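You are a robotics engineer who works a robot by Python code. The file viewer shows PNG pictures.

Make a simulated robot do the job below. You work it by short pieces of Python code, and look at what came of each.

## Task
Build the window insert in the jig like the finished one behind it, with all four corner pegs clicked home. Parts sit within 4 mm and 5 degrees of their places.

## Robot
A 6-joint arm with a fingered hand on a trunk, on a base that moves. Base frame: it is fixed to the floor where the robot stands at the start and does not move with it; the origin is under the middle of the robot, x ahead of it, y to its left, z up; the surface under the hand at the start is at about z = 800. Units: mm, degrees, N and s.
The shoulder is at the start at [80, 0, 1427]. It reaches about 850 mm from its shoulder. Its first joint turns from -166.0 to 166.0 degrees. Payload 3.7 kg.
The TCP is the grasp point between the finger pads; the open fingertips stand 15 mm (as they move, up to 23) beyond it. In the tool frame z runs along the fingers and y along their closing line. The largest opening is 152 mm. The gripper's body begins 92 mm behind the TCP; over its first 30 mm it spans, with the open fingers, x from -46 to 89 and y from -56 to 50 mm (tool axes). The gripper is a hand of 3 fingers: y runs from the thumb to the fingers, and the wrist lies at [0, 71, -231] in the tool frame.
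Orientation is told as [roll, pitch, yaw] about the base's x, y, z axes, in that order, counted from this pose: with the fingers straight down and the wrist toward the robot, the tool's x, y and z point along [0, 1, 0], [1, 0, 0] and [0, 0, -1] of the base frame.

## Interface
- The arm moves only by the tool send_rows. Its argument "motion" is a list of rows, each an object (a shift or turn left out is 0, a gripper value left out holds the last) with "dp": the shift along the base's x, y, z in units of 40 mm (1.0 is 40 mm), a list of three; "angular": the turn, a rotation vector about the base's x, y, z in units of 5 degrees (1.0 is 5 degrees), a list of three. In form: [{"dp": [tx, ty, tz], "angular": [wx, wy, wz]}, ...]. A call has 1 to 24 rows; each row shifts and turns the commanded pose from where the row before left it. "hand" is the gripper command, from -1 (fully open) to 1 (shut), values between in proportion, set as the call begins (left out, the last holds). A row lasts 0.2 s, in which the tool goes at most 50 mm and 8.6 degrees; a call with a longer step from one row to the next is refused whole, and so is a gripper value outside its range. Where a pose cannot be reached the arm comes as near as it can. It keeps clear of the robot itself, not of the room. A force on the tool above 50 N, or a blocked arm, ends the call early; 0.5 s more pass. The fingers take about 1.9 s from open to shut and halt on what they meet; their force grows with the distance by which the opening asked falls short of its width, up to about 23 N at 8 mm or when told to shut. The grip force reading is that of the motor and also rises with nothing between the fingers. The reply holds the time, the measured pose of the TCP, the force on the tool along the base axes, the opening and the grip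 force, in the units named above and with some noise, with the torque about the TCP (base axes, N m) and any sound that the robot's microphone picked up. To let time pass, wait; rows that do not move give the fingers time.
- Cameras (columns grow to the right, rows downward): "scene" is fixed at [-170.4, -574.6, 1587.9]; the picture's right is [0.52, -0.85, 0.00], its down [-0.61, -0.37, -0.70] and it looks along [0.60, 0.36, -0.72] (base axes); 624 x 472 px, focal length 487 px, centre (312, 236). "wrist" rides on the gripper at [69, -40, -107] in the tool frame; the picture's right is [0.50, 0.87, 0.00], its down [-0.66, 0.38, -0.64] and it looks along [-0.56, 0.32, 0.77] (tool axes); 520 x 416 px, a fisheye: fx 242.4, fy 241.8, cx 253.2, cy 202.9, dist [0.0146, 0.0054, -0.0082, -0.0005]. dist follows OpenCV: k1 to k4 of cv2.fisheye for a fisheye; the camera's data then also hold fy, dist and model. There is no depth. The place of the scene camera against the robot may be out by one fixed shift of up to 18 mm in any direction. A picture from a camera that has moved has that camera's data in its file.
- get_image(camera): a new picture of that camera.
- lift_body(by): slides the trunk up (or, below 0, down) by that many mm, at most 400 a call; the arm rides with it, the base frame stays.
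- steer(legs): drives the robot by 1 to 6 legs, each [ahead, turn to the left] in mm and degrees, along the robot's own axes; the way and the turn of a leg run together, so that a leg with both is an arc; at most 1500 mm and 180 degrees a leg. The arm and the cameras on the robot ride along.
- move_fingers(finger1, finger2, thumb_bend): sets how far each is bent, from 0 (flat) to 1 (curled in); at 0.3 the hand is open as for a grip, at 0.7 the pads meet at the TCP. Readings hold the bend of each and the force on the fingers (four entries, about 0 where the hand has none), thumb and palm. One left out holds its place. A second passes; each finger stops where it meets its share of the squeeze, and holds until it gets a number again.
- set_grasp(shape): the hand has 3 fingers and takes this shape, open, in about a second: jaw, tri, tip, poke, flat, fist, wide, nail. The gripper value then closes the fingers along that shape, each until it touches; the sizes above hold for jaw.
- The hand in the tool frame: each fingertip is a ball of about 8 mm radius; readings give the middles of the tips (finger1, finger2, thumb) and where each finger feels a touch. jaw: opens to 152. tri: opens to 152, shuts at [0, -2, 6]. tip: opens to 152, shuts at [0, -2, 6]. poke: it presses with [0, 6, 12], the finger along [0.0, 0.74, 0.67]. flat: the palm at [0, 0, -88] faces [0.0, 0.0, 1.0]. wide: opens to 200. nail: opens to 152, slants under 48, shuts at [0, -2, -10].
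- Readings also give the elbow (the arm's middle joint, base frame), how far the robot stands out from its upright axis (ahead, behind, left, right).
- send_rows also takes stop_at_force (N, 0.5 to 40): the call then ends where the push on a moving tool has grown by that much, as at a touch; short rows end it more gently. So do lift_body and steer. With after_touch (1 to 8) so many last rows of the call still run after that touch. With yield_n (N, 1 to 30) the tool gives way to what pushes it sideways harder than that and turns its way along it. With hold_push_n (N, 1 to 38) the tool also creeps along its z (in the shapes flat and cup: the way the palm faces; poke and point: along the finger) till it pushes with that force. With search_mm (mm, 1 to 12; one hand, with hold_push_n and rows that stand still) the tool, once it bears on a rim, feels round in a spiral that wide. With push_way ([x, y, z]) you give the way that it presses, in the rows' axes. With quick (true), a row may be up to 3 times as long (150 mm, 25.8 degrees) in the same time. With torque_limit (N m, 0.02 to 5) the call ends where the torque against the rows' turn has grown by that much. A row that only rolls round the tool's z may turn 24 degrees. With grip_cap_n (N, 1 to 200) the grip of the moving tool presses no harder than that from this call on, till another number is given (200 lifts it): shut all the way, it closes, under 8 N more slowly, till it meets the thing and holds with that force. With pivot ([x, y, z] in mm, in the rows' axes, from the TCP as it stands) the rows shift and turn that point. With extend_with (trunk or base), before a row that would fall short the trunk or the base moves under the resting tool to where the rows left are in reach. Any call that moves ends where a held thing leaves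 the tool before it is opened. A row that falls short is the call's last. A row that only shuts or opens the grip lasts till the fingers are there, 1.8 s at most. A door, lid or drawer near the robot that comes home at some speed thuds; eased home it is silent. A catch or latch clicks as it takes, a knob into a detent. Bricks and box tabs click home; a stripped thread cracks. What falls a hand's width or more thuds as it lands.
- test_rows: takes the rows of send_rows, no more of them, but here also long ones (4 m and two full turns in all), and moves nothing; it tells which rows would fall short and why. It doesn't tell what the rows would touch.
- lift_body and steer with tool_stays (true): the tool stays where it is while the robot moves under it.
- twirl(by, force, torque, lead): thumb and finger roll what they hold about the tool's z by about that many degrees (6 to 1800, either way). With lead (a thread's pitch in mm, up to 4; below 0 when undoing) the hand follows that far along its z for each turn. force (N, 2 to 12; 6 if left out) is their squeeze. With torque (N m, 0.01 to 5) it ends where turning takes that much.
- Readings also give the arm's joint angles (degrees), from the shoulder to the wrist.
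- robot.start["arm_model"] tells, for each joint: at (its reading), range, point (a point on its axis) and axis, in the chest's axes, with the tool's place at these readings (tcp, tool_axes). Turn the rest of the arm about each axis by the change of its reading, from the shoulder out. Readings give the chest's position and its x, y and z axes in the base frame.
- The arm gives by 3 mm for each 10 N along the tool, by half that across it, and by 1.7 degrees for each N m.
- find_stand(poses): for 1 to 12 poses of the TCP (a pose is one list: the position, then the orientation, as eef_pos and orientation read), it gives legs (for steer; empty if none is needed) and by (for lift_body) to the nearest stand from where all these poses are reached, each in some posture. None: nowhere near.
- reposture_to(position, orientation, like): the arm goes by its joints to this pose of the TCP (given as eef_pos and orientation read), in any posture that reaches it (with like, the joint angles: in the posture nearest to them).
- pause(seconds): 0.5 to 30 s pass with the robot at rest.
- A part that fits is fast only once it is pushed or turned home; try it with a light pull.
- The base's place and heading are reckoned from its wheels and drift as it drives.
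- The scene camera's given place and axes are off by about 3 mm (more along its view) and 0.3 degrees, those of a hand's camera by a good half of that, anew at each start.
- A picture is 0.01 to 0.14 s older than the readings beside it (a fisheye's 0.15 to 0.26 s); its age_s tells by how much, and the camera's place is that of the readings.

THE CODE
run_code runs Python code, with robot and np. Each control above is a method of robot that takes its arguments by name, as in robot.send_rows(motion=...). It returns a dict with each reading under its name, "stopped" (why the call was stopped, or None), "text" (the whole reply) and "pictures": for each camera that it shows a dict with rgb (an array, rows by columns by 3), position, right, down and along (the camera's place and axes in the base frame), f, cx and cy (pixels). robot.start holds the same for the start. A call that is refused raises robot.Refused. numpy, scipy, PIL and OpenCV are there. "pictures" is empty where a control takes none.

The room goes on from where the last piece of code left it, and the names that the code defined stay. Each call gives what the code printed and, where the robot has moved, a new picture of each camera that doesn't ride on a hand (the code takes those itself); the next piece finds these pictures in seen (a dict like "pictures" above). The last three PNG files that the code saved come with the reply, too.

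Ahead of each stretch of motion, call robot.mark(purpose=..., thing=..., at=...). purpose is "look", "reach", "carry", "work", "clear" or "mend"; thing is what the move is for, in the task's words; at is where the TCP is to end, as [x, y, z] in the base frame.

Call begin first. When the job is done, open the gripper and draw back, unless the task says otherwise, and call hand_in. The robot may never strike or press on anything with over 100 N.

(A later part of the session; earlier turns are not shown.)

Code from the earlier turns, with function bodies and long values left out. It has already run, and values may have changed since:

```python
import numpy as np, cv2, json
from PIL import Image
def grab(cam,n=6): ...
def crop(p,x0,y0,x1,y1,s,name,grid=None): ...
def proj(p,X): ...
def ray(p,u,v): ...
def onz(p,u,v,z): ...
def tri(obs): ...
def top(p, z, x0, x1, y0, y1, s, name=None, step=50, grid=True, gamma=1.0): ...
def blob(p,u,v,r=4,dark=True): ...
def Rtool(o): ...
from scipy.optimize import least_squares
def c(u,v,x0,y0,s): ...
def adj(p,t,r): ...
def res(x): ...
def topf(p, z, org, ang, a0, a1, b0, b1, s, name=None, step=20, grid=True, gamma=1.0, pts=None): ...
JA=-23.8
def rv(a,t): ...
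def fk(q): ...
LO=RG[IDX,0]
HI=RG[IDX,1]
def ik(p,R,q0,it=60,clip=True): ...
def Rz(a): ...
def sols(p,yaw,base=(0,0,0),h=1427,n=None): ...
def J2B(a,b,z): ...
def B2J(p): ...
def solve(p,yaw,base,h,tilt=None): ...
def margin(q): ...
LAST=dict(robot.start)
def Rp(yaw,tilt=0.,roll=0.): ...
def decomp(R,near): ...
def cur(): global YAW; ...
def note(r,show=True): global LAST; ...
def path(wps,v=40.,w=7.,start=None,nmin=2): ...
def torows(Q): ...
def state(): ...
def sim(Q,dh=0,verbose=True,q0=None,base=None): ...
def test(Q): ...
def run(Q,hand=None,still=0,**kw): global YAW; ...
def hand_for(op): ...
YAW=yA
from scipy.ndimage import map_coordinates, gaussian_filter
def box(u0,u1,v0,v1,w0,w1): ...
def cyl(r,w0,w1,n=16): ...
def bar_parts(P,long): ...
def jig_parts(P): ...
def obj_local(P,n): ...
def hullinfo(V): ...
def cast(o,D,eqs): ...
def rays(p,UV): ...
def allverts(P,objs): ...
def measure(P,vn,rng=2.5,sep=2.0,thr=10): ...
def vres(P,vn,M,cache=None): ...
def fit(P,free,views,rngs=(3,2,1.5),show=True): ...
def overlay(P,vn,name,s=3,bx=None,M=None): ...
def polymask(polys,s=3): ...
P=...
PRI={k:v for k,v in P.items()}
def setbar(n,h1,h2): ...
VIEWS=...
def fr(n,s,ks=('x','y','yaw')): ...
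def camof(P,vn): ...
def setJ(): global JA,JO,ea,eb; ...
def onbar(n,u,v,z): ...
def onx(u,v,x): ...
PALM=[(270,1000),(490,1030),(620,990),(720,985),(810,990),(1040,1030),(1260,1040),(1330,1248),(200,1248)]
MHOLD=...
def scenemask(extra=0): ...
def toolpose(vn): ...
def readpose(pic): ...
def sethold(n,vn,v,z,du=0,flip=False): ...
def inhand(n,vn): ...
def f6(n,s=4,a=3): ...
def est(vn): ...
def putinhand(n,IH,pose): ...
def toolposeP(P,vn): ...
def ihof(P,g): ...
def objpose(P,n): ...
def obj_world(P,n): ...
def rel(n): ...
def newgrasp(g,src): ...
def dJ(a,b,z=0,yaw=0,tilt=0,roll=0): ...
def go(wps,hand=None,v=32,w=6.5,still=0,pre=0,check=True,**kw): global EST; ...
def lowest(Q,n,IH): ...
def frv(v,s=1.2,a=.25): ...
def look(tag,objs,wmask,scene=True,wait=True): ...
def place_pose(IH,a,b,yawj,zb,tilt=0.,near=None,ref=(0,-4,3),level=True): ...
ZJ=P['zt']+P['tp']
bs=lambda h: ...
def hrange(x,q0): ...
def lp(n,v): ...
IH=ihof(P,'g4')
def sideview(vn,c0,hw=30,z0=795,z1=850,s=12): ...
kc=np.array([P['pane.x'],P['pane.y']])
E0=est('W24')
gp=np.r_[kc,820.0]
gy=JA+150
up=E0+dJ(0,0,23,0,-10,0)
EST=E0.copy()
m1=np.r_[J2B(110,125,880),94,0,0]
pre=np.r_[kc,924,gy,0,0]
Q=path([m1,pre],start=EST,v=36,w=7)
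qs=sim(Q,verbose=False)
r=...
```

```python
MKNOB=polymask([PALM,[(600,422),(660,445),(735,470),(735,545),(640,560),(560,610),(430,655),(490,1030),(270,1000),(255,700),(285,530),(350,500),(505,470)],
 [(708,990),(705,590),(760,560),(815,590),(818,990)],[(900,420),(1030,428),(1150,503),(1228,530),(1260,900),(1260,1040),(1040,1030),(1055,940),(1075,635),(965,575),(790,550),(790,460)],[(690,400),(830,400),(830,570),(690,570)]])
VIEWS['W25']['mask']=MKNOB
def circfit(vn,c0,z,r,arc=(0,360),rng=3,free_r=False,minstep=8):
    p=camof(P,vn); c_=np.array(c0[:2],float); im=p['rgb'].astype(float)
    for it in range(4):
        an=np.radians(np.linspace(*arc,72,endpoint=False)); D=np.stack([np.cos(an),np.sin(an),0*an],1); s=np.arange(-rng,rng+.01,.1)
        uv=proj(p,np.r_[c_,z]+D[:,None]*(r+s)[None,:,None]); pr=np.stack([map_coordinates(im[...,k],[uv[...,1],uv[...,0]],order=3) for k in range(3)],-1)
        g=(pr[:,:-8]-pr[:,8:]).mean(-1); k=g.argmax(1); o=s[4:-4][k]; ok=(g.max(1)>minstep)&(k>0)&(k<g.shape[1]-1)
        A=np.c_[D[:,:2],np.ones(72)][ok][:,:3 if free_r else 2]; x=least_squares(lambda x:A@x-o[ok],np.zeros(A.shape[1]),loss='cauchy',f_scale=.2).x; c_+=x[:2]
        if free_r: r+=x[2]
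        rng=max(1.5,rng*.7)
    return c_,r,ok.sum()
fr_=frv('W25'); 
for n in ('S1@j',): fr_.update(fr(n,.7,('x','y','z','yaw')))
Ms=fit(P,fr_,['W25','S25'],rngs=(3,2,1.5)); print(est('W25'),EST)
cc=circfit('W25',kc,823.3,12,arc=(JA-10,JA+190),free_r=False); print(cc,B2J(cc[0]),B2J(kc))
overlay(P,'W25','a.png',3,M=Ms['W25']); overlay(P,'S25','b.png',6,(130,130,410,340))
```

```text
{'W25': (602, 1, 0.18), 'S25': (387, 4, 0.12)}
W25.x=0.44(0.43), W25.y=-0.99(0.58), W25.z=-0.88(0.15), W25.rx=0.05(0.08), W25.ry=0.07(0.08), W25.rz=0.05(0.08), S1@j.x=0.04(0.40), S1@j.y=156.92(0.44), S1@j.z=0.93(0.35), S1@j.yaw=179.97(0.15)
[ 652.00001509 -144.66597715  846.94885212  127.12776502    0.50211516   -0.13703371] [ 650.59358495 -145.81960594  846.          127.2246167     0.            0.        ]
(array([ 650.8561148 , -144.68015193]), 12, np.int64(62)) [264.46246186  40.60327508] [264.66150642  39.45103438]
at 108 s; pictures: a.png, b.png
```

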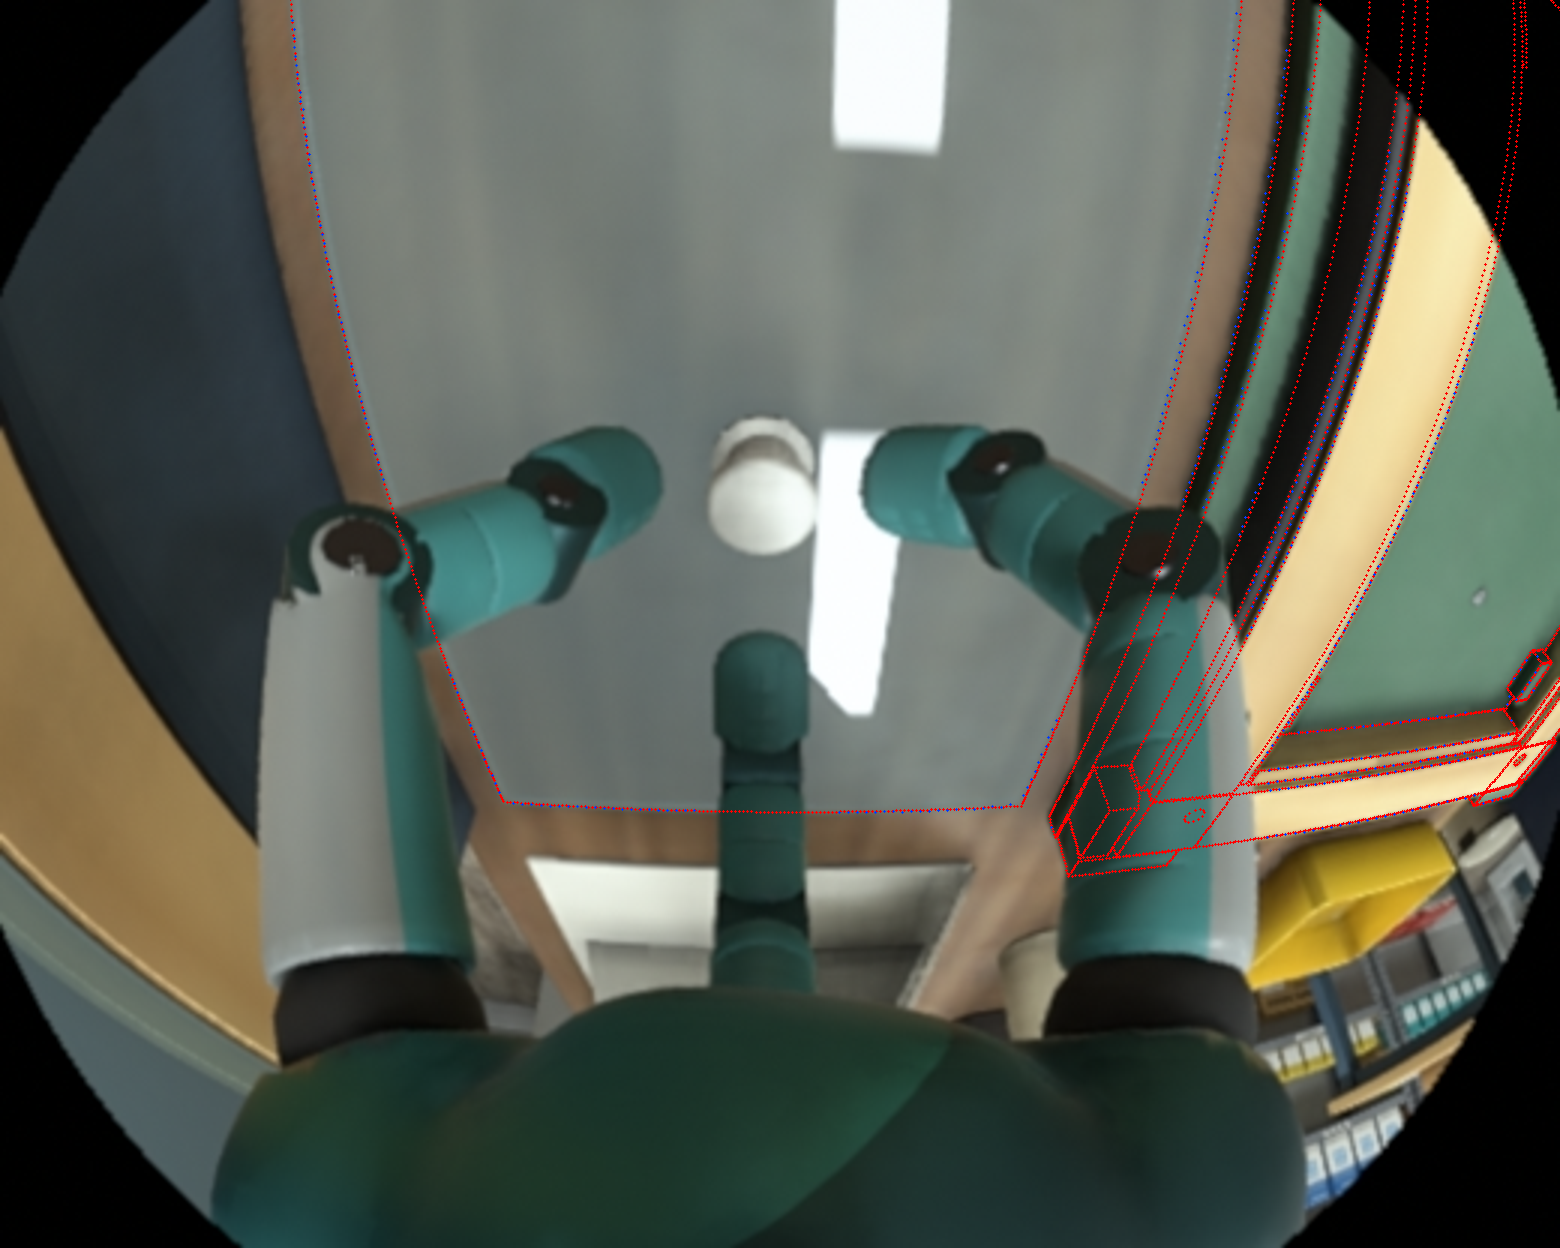

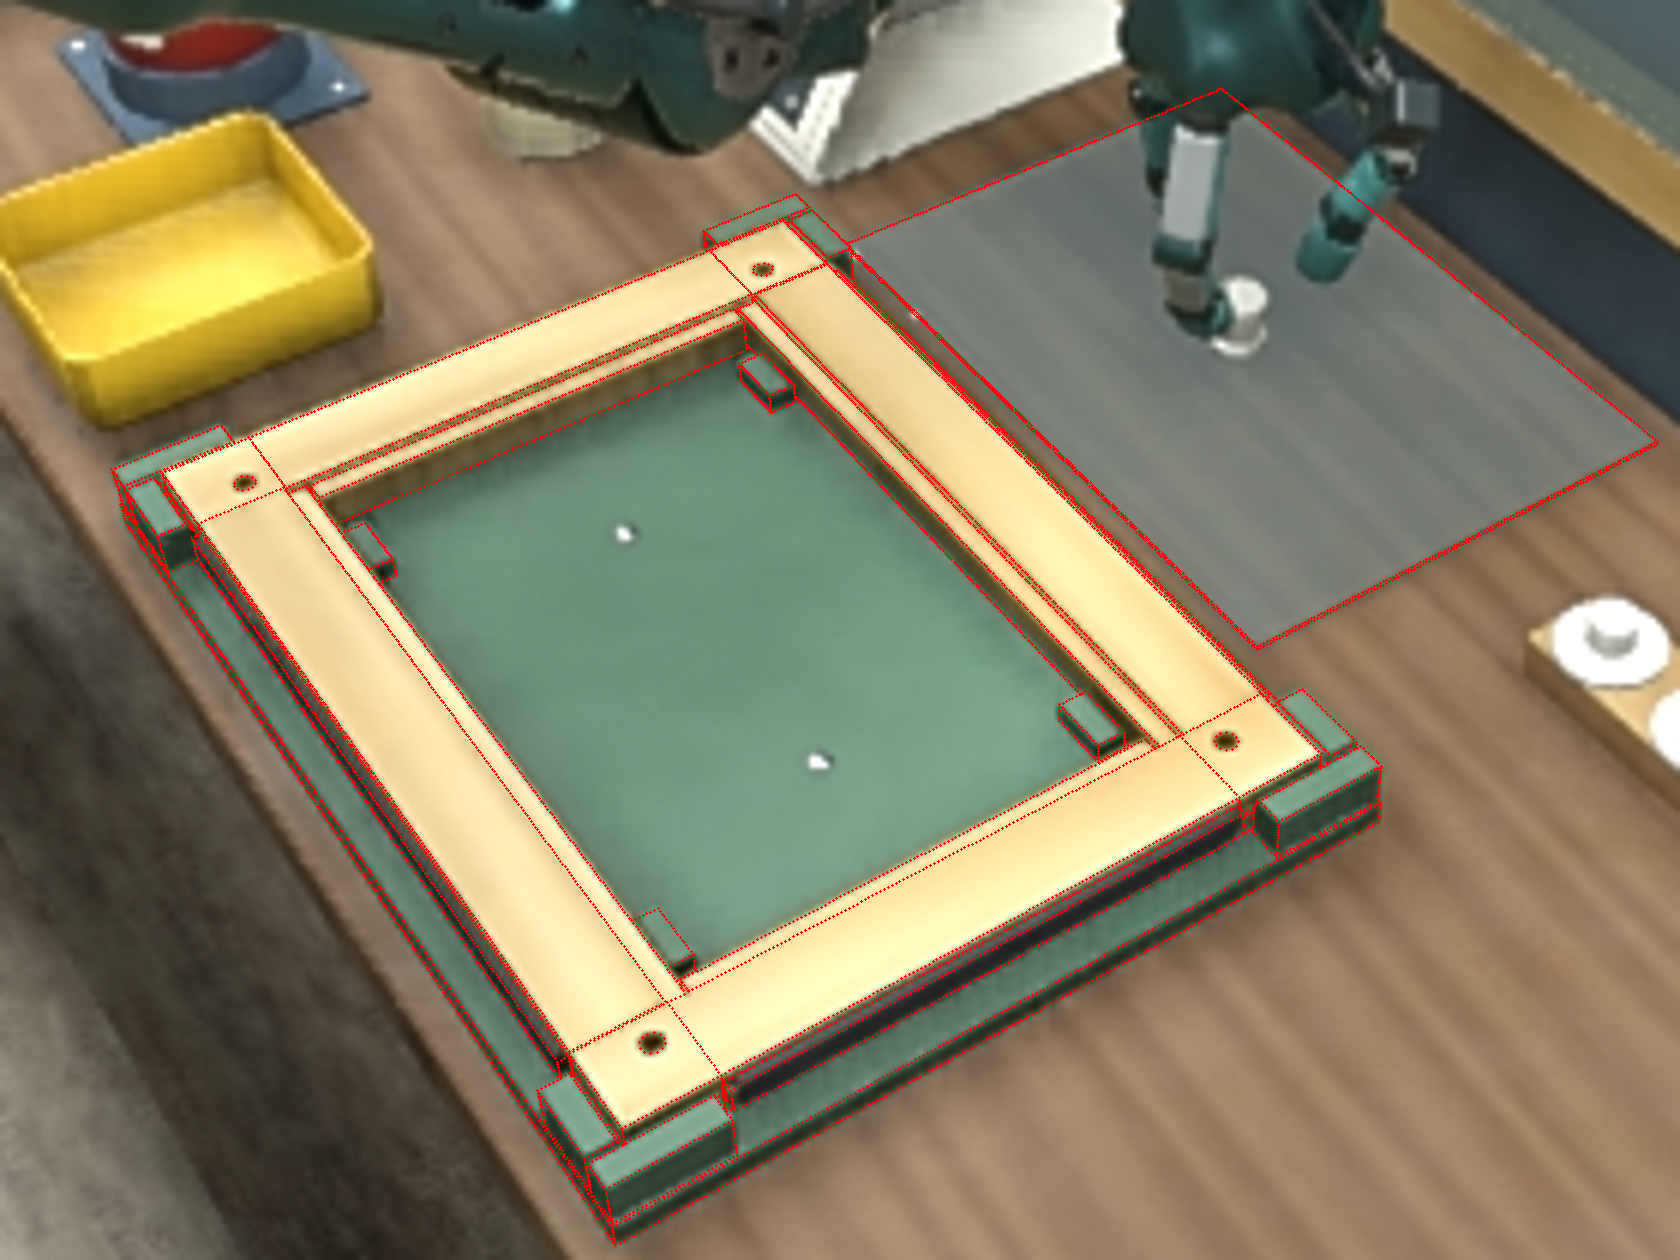

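```python
EST=est('W25'); gp=np.array([650.8,-145.1,820.3])
r=go([np.r_[gp[:2],836,gy],np.r_[gp,gy]],v=7,stop_at_force=4)
if r['stopped'] is None:
    r=note(robot.send_rows(motion=[{'dp':[0,0,0]}],hand=hand_for(8))); print(r['fingertips'],r['bend'])
    look('26',['S1@j','S2@j','L2@j','L1@j','jig','pane'],MKNOB,wait=False)
    Image.fromarray(VIEWS['W26']['pic']['rgb']).resize((1560,1248),Image.BICUBIC).save('a.png')
```

```text
t 109.9 pose [ 651.4 -145.5  821.7  127.     0.1   -0.1] J [265.3  40.1] F [0.0, 0.0, 0.9] T [-0.01, 0.0, 0.01] open 44.9 gf 0.0 ff [0.0, 0.0, 0.1, 0.1, 0.0, 0.1] q [-60.8, 46.2, 0.0, 29.9, -39.6, -59.0, -106.0] h 1358.9 | stop None ["joints allow a turn about the tool's z of: [0.0, -40.0]"]
t 111.8 pose [ 651.  -145.5  821.7  127.1    0.    -0.1] J [264.9  39.9] F [0.0, -0.3, 0.0] T [0.0, -0.01, 0.02] open 20.0 gf 16.2 ff [11.7, 12.3, 0.1, 0.0, 12.7, 0.1] q [-60.7, 45.9, 0.0, 30.8, -39.3, -59.5, -106.5] h 1358.5 | stop None ['mean force: [0.0, 0.17, -0.17]', 'touch: [[7.9, 3.7, 3.2], [-7.8, 4.2, 4.3], [-1.0, -10.6, 1.4]]', "joints allow a turn about the tool's z of: [0.0, -40.0]"]
[[12.0, 6.5, 3.7], [-12.3, 7.1, 5.7], [-0.6, -15.4, 4.1]] [0.68, 0.68, 0.65]
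at 112 s; pictures: scene, a.png
```

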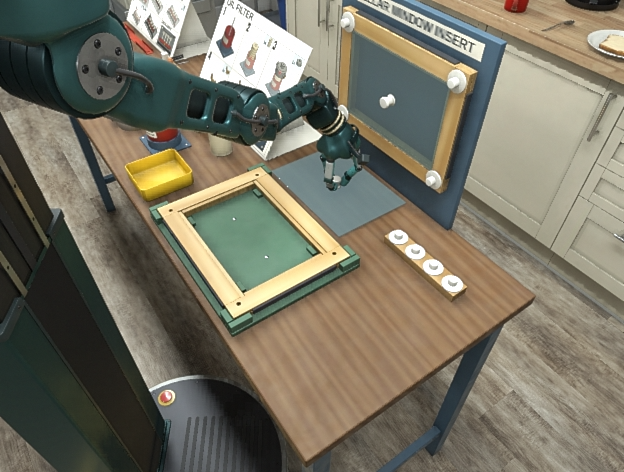

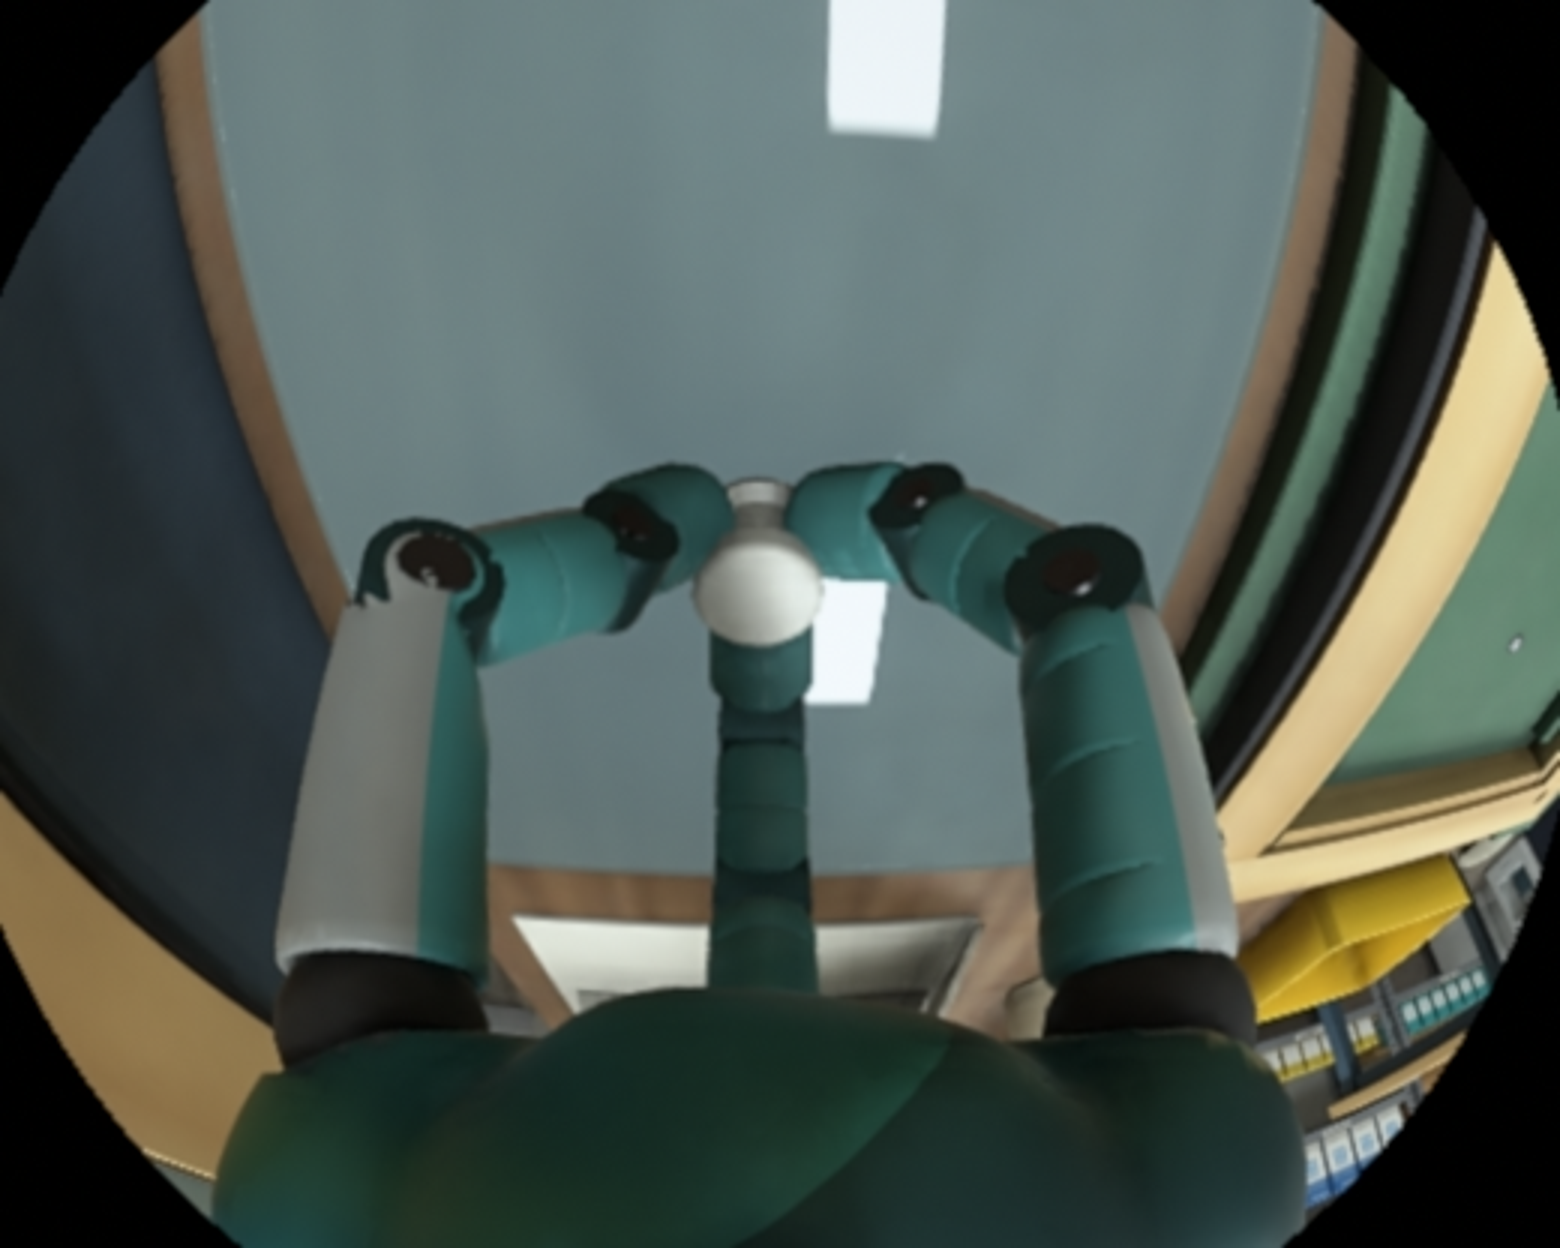

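```python
MKH=polymask([PALM,[(670,458),(735,470),(800,462),(900,455),(960,458),(1060,520),(1145,530),(1240,900),(1260,1040),(1040,1030),(1015,660),(900,590),(828,590),(820,990),(705,990),(700,600),(630,640),(495,670),(490,1030),(270,1000),(275,900),(355,580),(380,515),(470,515),(585,490)]])
robot.mark(purpose="carry",thing="pane of the window insert",at=J2B(0,0,847).round().tolist())
r=go([EST+[0,0,46,0,0,0]],v=12,still=3)
# in-hand pose of the pane: RH0 turned by -60 degrees about the tool axis
P.update({'g5.x':0,'g5.y':-.5,'g5.z':19.5,'g5.yaw':-60,'g5.rx':0,'g5.ry':0})
look('27',['pane@g5:27','S1@j','S2@j','L2@j','L1@j','jig'],MKH,wait=False)
print(rel('pane@g5:27'))
fr_=frv('W27'); fr_.update(f6('g5',1.5,2)); fr_['g5.rx']=2
Ms=fit(P,fr_,['W27','S27'],rngs=(6,4,3,2)); print(rel('pane@g5:27'),est('W27'),EST)
overlay(P,'W27','a.png',3,M=Ms['W27']); overlay(P,'S27','b.png',6,(230,90,470,290))
```

```text
t 113.6 pose [ 649.2 -144.   866.6  127.     0.1   -0.1] J [262.7  40.6] F [0.7, 0.9, -1.6] T [-0.04, -0.05, -0.02] open 20.1 gf 23.2 ff [18.8, 18.0, 0.1, 0.0, 19.3, 0.0] q [-60.8, 41.6, 0.0, 49.7, -35.2, -71.2, -116.2] h 1358.5 | stop None ['mean force: [-0.01, 0.31, -2.07]', 'touch: [[7.6, 3.7, 3.6], [-9.0, 4.1, 3.8], [0.3, -10.8, 2.1]]', "joints allow a turn about the tool's z of: [20.0, -40.0]"]
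J [263.13  40.35] z 37.24 yaw -0.11 rx 0.12 ry -0.06
{'W27': (494, 0, 0.17), 'S27': (370, 4, 0.12)}
W27.x=1.56(0.55), W27.y=-0.73(0.84), W27.z=-1.10(0.41), W27.rx=0.09(0.10), W27.ry=0.04(0.11), W27.rz=0.13(0.11), g5.x=0.83(0.84), g5.y=-0.70(0.54), g5.z=17.14(0.17), g5.yaw=-60.55(0.13), g5.rx=-1.82(0.13), g5.ry=-0.37(0.31)
J [264.25  39.6 ] z 38.59 yaw -0.53 rx -1.63 ry -0.36 [ 650.49474382 -144.51770525  866.05961818  127.24701954   -0.10539373   -0.15376748] [ 650.8       -145.1        866.3        127.2246167    0.           0.       ]
at 114 s; pictures: scene, a.png, b.png
```

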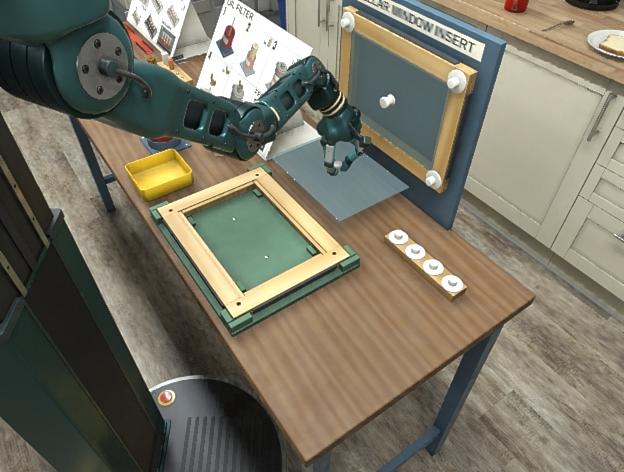

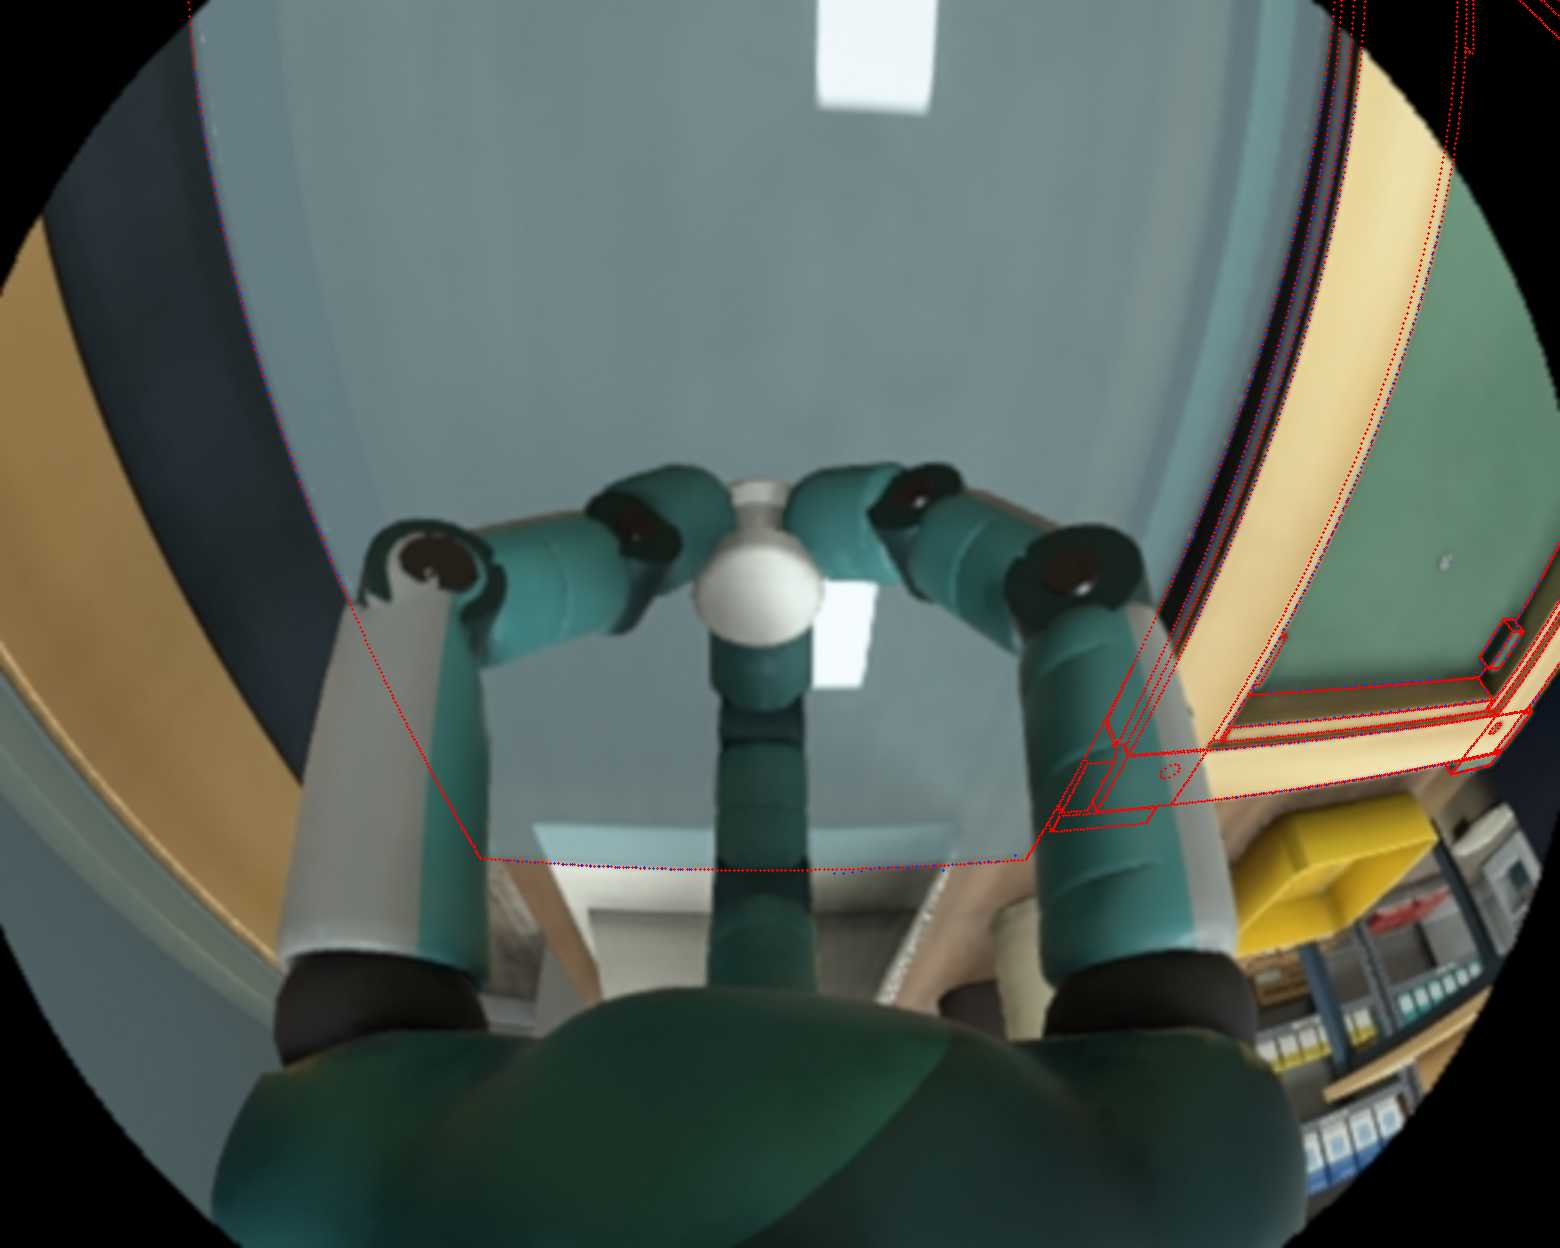

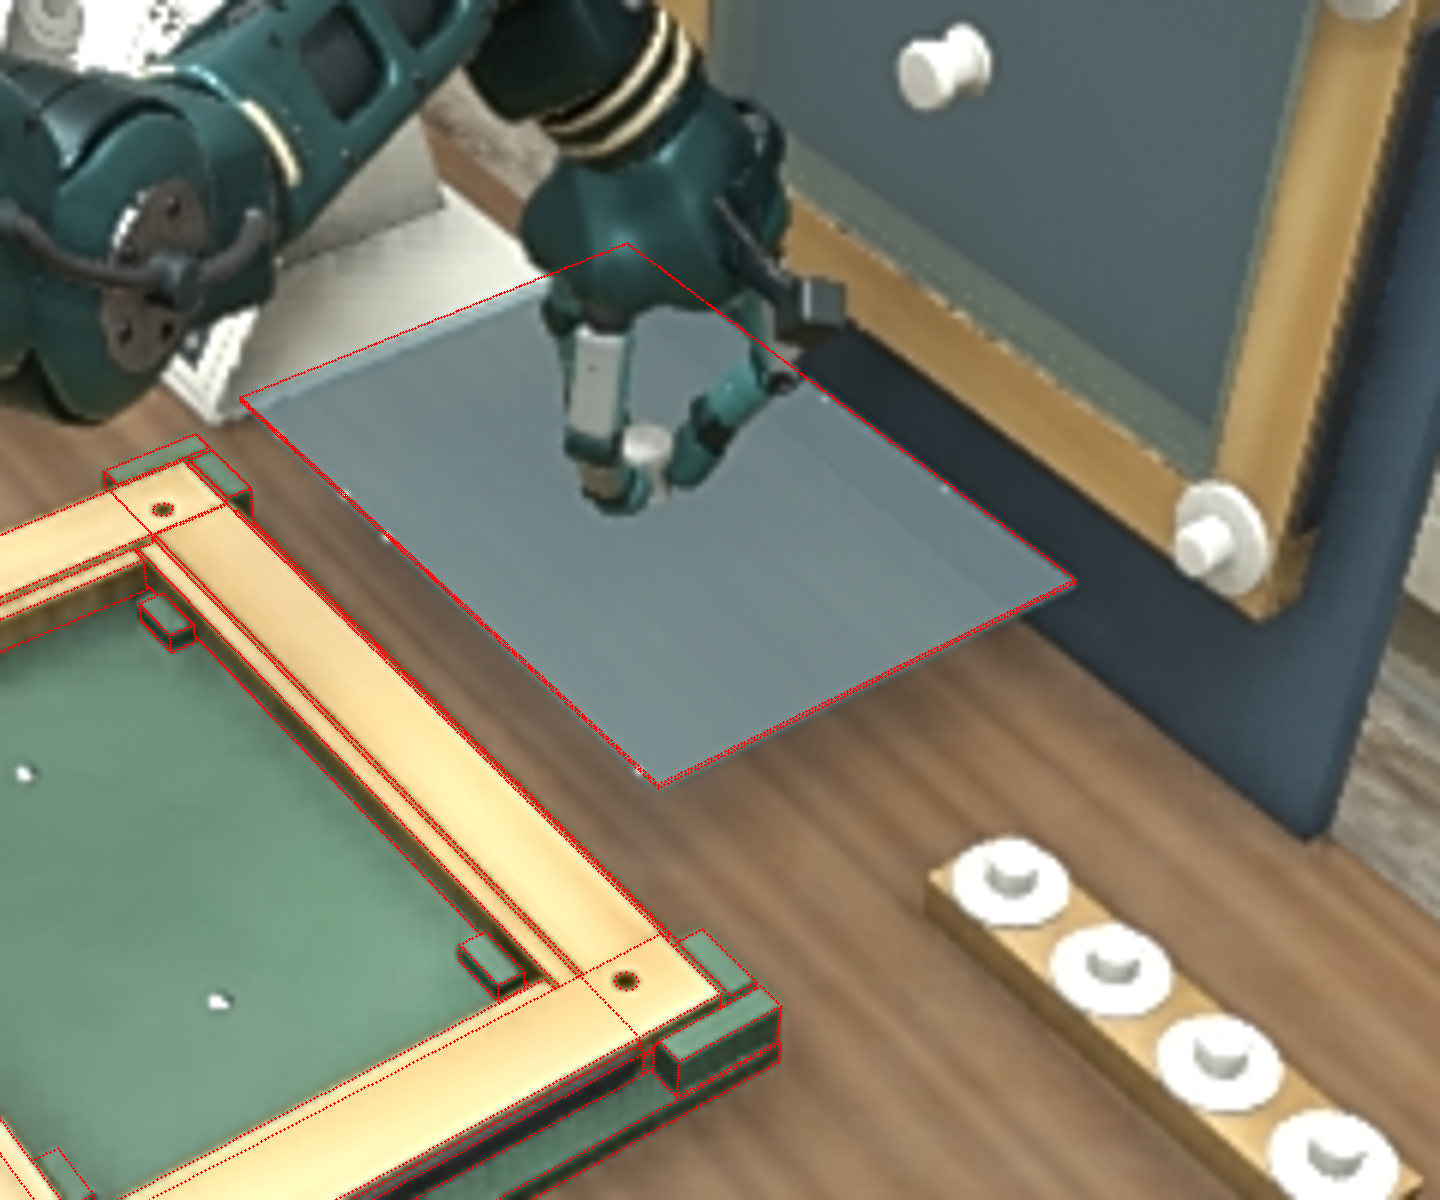

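```python
P['qt']=2.8; PRI['qt']=2.8; fr_.update({'qt':.5,'qa':.5,'qb':.5}); fr_.update(frv('W25')); fr_.update(fr('pane',1))
for k in('qa','qb'): PRI[k]=P[k]
Ms=fit(P,fr_,['W27','S27','W25','S25','S0','W14'],rngs=(2,1.5)); print(rel('pane@g5:27'))
def place_full(IH,a,b,yawj,zb):
    to,Ro=IH; Rt=Rz(JA+yawj)@Ro.T; return np.r_[J2B(a,b,zb)-Rt@to,decomp(Rt,YAW)]
ZT=ZJ+1.1+P['T']; ZL=ZT-P['dp']; print(ZT,ZL)
EST=est('W27'); IH=ihof(P,'g5')
hov=place_full(IH,.15,.4,0,ZT+6); mid=(EST+hov)/2; mid[2]=866; mid[3:]=hov[3:]
Q=path([mid,hov],start=EST,v=24); qs=sim(Q,verbose=False); print(np.minimum(qs-LO,HI-qs).min(1).round(1),lowest(Q,'pane',IH))
r=go([mid,hov],v=24,still=3)
look('28',['pane@g5:28','S1@j','S2@j','L2@j','L1@j','jig'],MKH,wait=False)
fr_=frv('W28'); fr_.update(f6('g5',.7,.7)); fr_['g5.rx']=.7
Ms=fit(P,fr_,['W28','S28'],rngs=(4,3,2)); print(rel('pane@g5:28'),est('W28'),EST)
overlay(P,'W28','a.png',3,M=Ms['W28']); overlay(P,'S28','b.png',6,(130,130,380,340))
```

```text
{'W27': (537, 0, 0.18), 'S27': (382, 4, 0.12), 'W25': (589, 1, 0.15), 'S25': (387, 4, 0.12), 'S0': (711, 8, 0.03), 'W14': (322, 3, 0.1)}
W27.x=1.65(0.55), W27.y=-0.78(0.82), W27.z=-1.11(0.42), W27.rx=0.07(0.10), W27.ry=0.07(0.11), W27.rz=0.11(0.11), g5.x=1.81(0.91), g5.y=-1.28(0.59), g5.z=16.89(0.38), g5.yaw=-60.56(0.13), g5.rx=-1.83(0.14), g5.ry=-0.36(0.31), qt=2.22(0.38), qa=98.44(0.31), qb=143.98(0.46), W25.x=0.37(0.48), W25.y=-0.67(0.70), W25.z=-1.08(0.29), W25.rx=0.08(0.09), W25.ry=0.05(0.09), W25.rz=0.09(0.09), pane.x=650.51(0.44), pane.y=-145.89(0.61), pane.yaw=-22.80(0.15)
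J [264.37  38.39] z 38.79 yaw -0.56 rx -1.67 ry -0.33
830.4716062746609 827.0721282305634
[44.1 42.5 39.7 36.2 33.2 30.6 28.2 26.  24.  22.3 20.9 19.6 18.4 17.6 17.2] [(844, 852), (845, 852), (846, 852), (847, 852), (848, 852), (848, 852), (849, 852), (849, 852), (849, 851), (847, 850), (845, 848), (842, 845), (840, 842), (838, 840), (836, 839)]
t 118.2 pose [392.4 -78.8 853.2 127.6  -1.2  -1.2] J [0.7 1.3] F [-0.1, -0.7, -2.6] T [0.01, -0.01, 0.02] open 20.1 gf 23.5 ff [20.3, 18.0, 0.0, 0.0, 19.8, 0.0] q [-78.3, -2.3, 0.0, 115.4, -37.5, -98.3, -114.9] h 1358.5 | stop None ['mean force: [0.09, 0.04, -2.18]', 'touch: [[7.7, 3.2, 3.7], [-8.8, 4.0, 3.9], [1.0, -10.4, 3.2]]', "joints allow a turn about the tool's z of: [20.0, -50.0]"]
{'W28': (324, 0, 0.01), 'S28': (161, 2, 0.12)}
W28.x=0.65(0.65), W28.y=-0.90(0.87), W28.z=0.04(0.14), W28.rx=-0.04(0.10), W28.ry=-0.10(0.12), W28.rz=0.13(0.12), g5.x=1.99(0.53), g5.y=-1.13(0.36), g5.z=17.09(0.13), g5.yaw=-60.66(0.13), g5.rx=-2.27(0.10), g5.ry=-0.35(0.19)
J [-0.3  -0.74] z 26.16 yaw -0.21 rx -0.53 ry -0.06 [391.48990277 -78.71250265 853.63889061 127.69998474  -1.10910091  -1.38145671] [392.1194378  -77.84872515 853.42663614 127.80241964  -1.21106026  -1.41750723]
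at 118 s; pictures: scene, a.png, b.png
```

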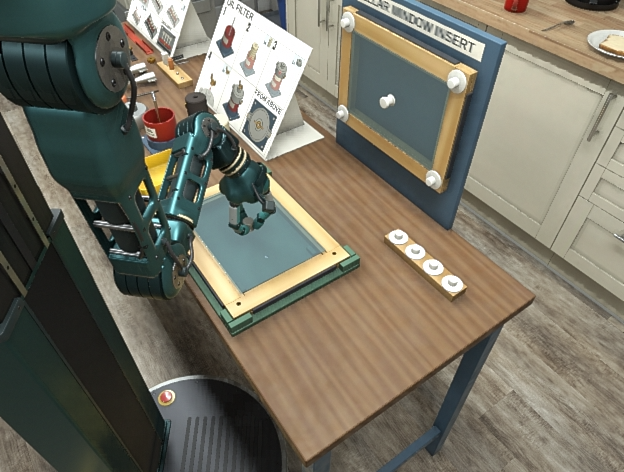

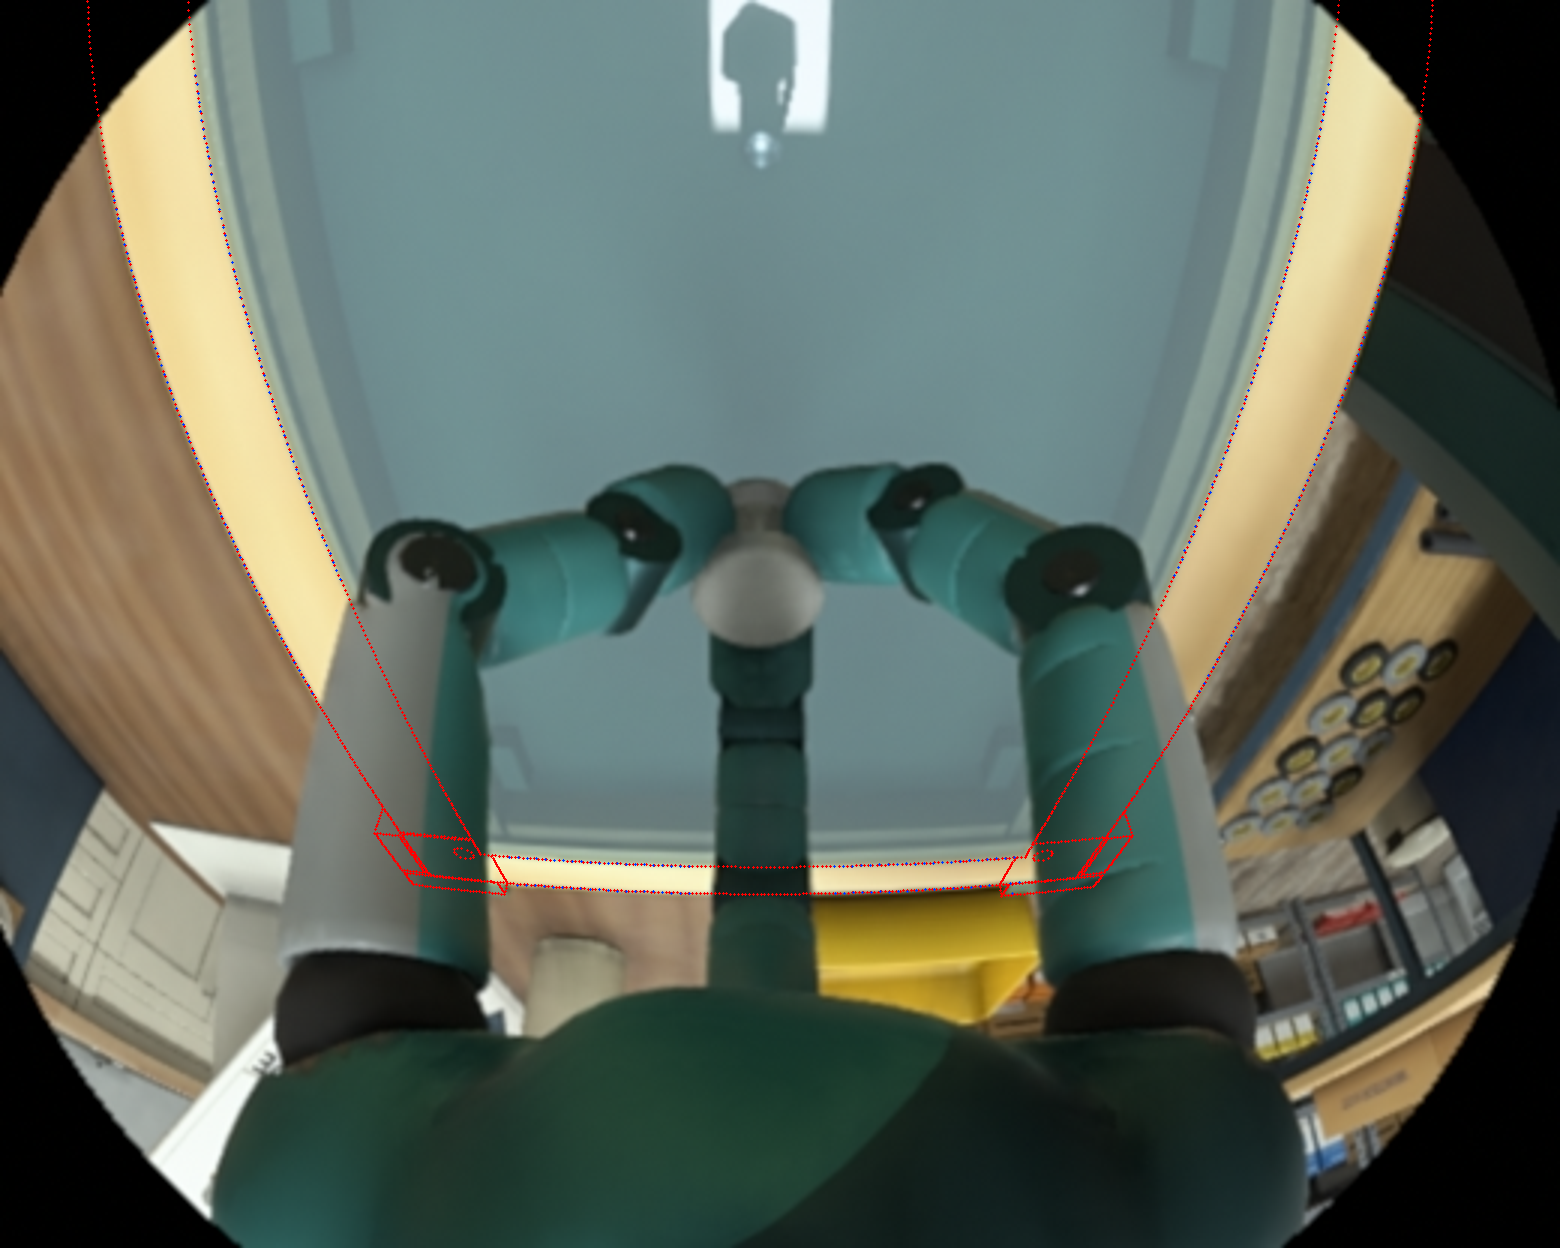

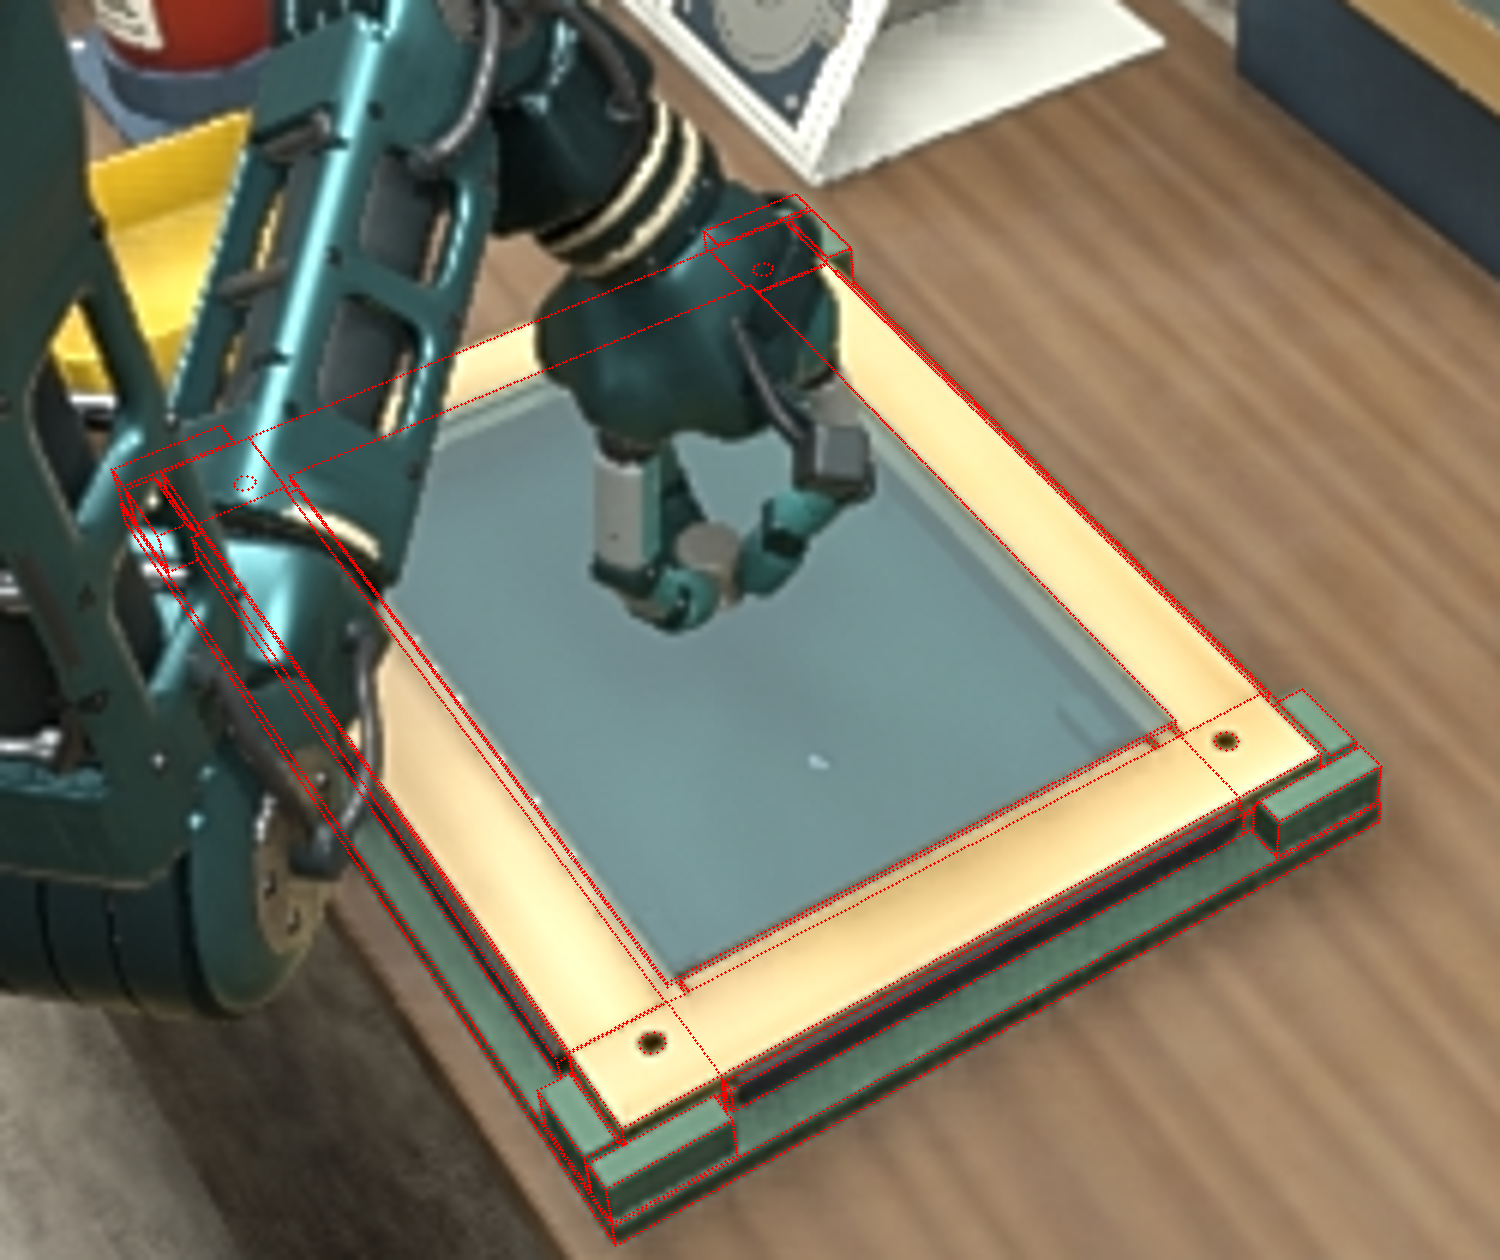

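```python
import inspect
print(EST, cur())
print(LAST['text'])
```

```text
[392.1194378  -77.84872515 853.42663614 127.80241964  -1.21106026  -1.41750723] [392.4 -78.8 853.2 127.6  -1.2  -1.2]
clock: 118.2
eef_pos: [392.4, -78.8, 853.2]
orientation: [-1.2, -1.2, 127.6]
ft_force: [-0.1, -0.7, -2.6]
mean force: [0.09, 0.04, -2.18]
ft_torque: [0.01, -0.01, 0.02]
opening: 20.1
gripper_force: 23.5
shape: jaw
bend: [0.69, 0.68, 0.65]
finger forces: [20.3, 18.0, 0.0, 0.0, 19.8, 0.0]
fingertips: [[11.9, 6.6, 2.6], [-12.1, 7.1, 4.7], [-0.6, -15.4, 4.1]]
touch: [[7.7, 3.2, 3.7], [-8.8, 4.0, 3.9], [1.0, -10.4, 3.2]]
joint angles: [-78.3, -2.3, 0.0, 115.4, -37.5, -98.3, -114.9]
elbow: [113.2, -128.3, 1015.7]
joints allow a turn about the tool's z of: [20.0, -50.0]
trunk travel left (down, up): [-718.0, 122.0]
robot x, y, heading: [45.6, -67.8, -55.5]
stands out: [269.0, 268.0, 333.0, 304.0]
chest position: [48.5, -69.3, 1358.5]
chest axes: [[0.5654, -0.8248, -0.0001], [0.8248, 0.5654, -0.0002], [0.0002, 0.0, 1.0]]
at 118 s; pictures: none, as the robot has not moved
```

```python
from PIL import Image
pw=grab('wrist',3); ps=grab('scene',3)
Image.fromarray(pw['rgb']).resize((1040,832),Image.LANCZOS).save('w.png')
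Image.fromarray(ps['rgb']).resize((1248,944),Image.LANCZOS).save('s.png')
IH=ihof(P,'g5'); E=est('W28')
for z in (ZT+3,ZL,ZL-1.5): print(place_full(IH,.15,.4,0,z).round(2))
print(E.round(2))
```

```text
[392.3  -77.98 850.64 127.92  -1.42  -1.81]
[392.3  -77.98 844.24 127.92  -1.42  -1.81]
[392.3  -77.98 842.74 127.92  -1.42  -1.81]
[391.49 -78.71 853.64 127.7   -1.11  -1.38]
at 118 s; pictures: w.png, s.png
```

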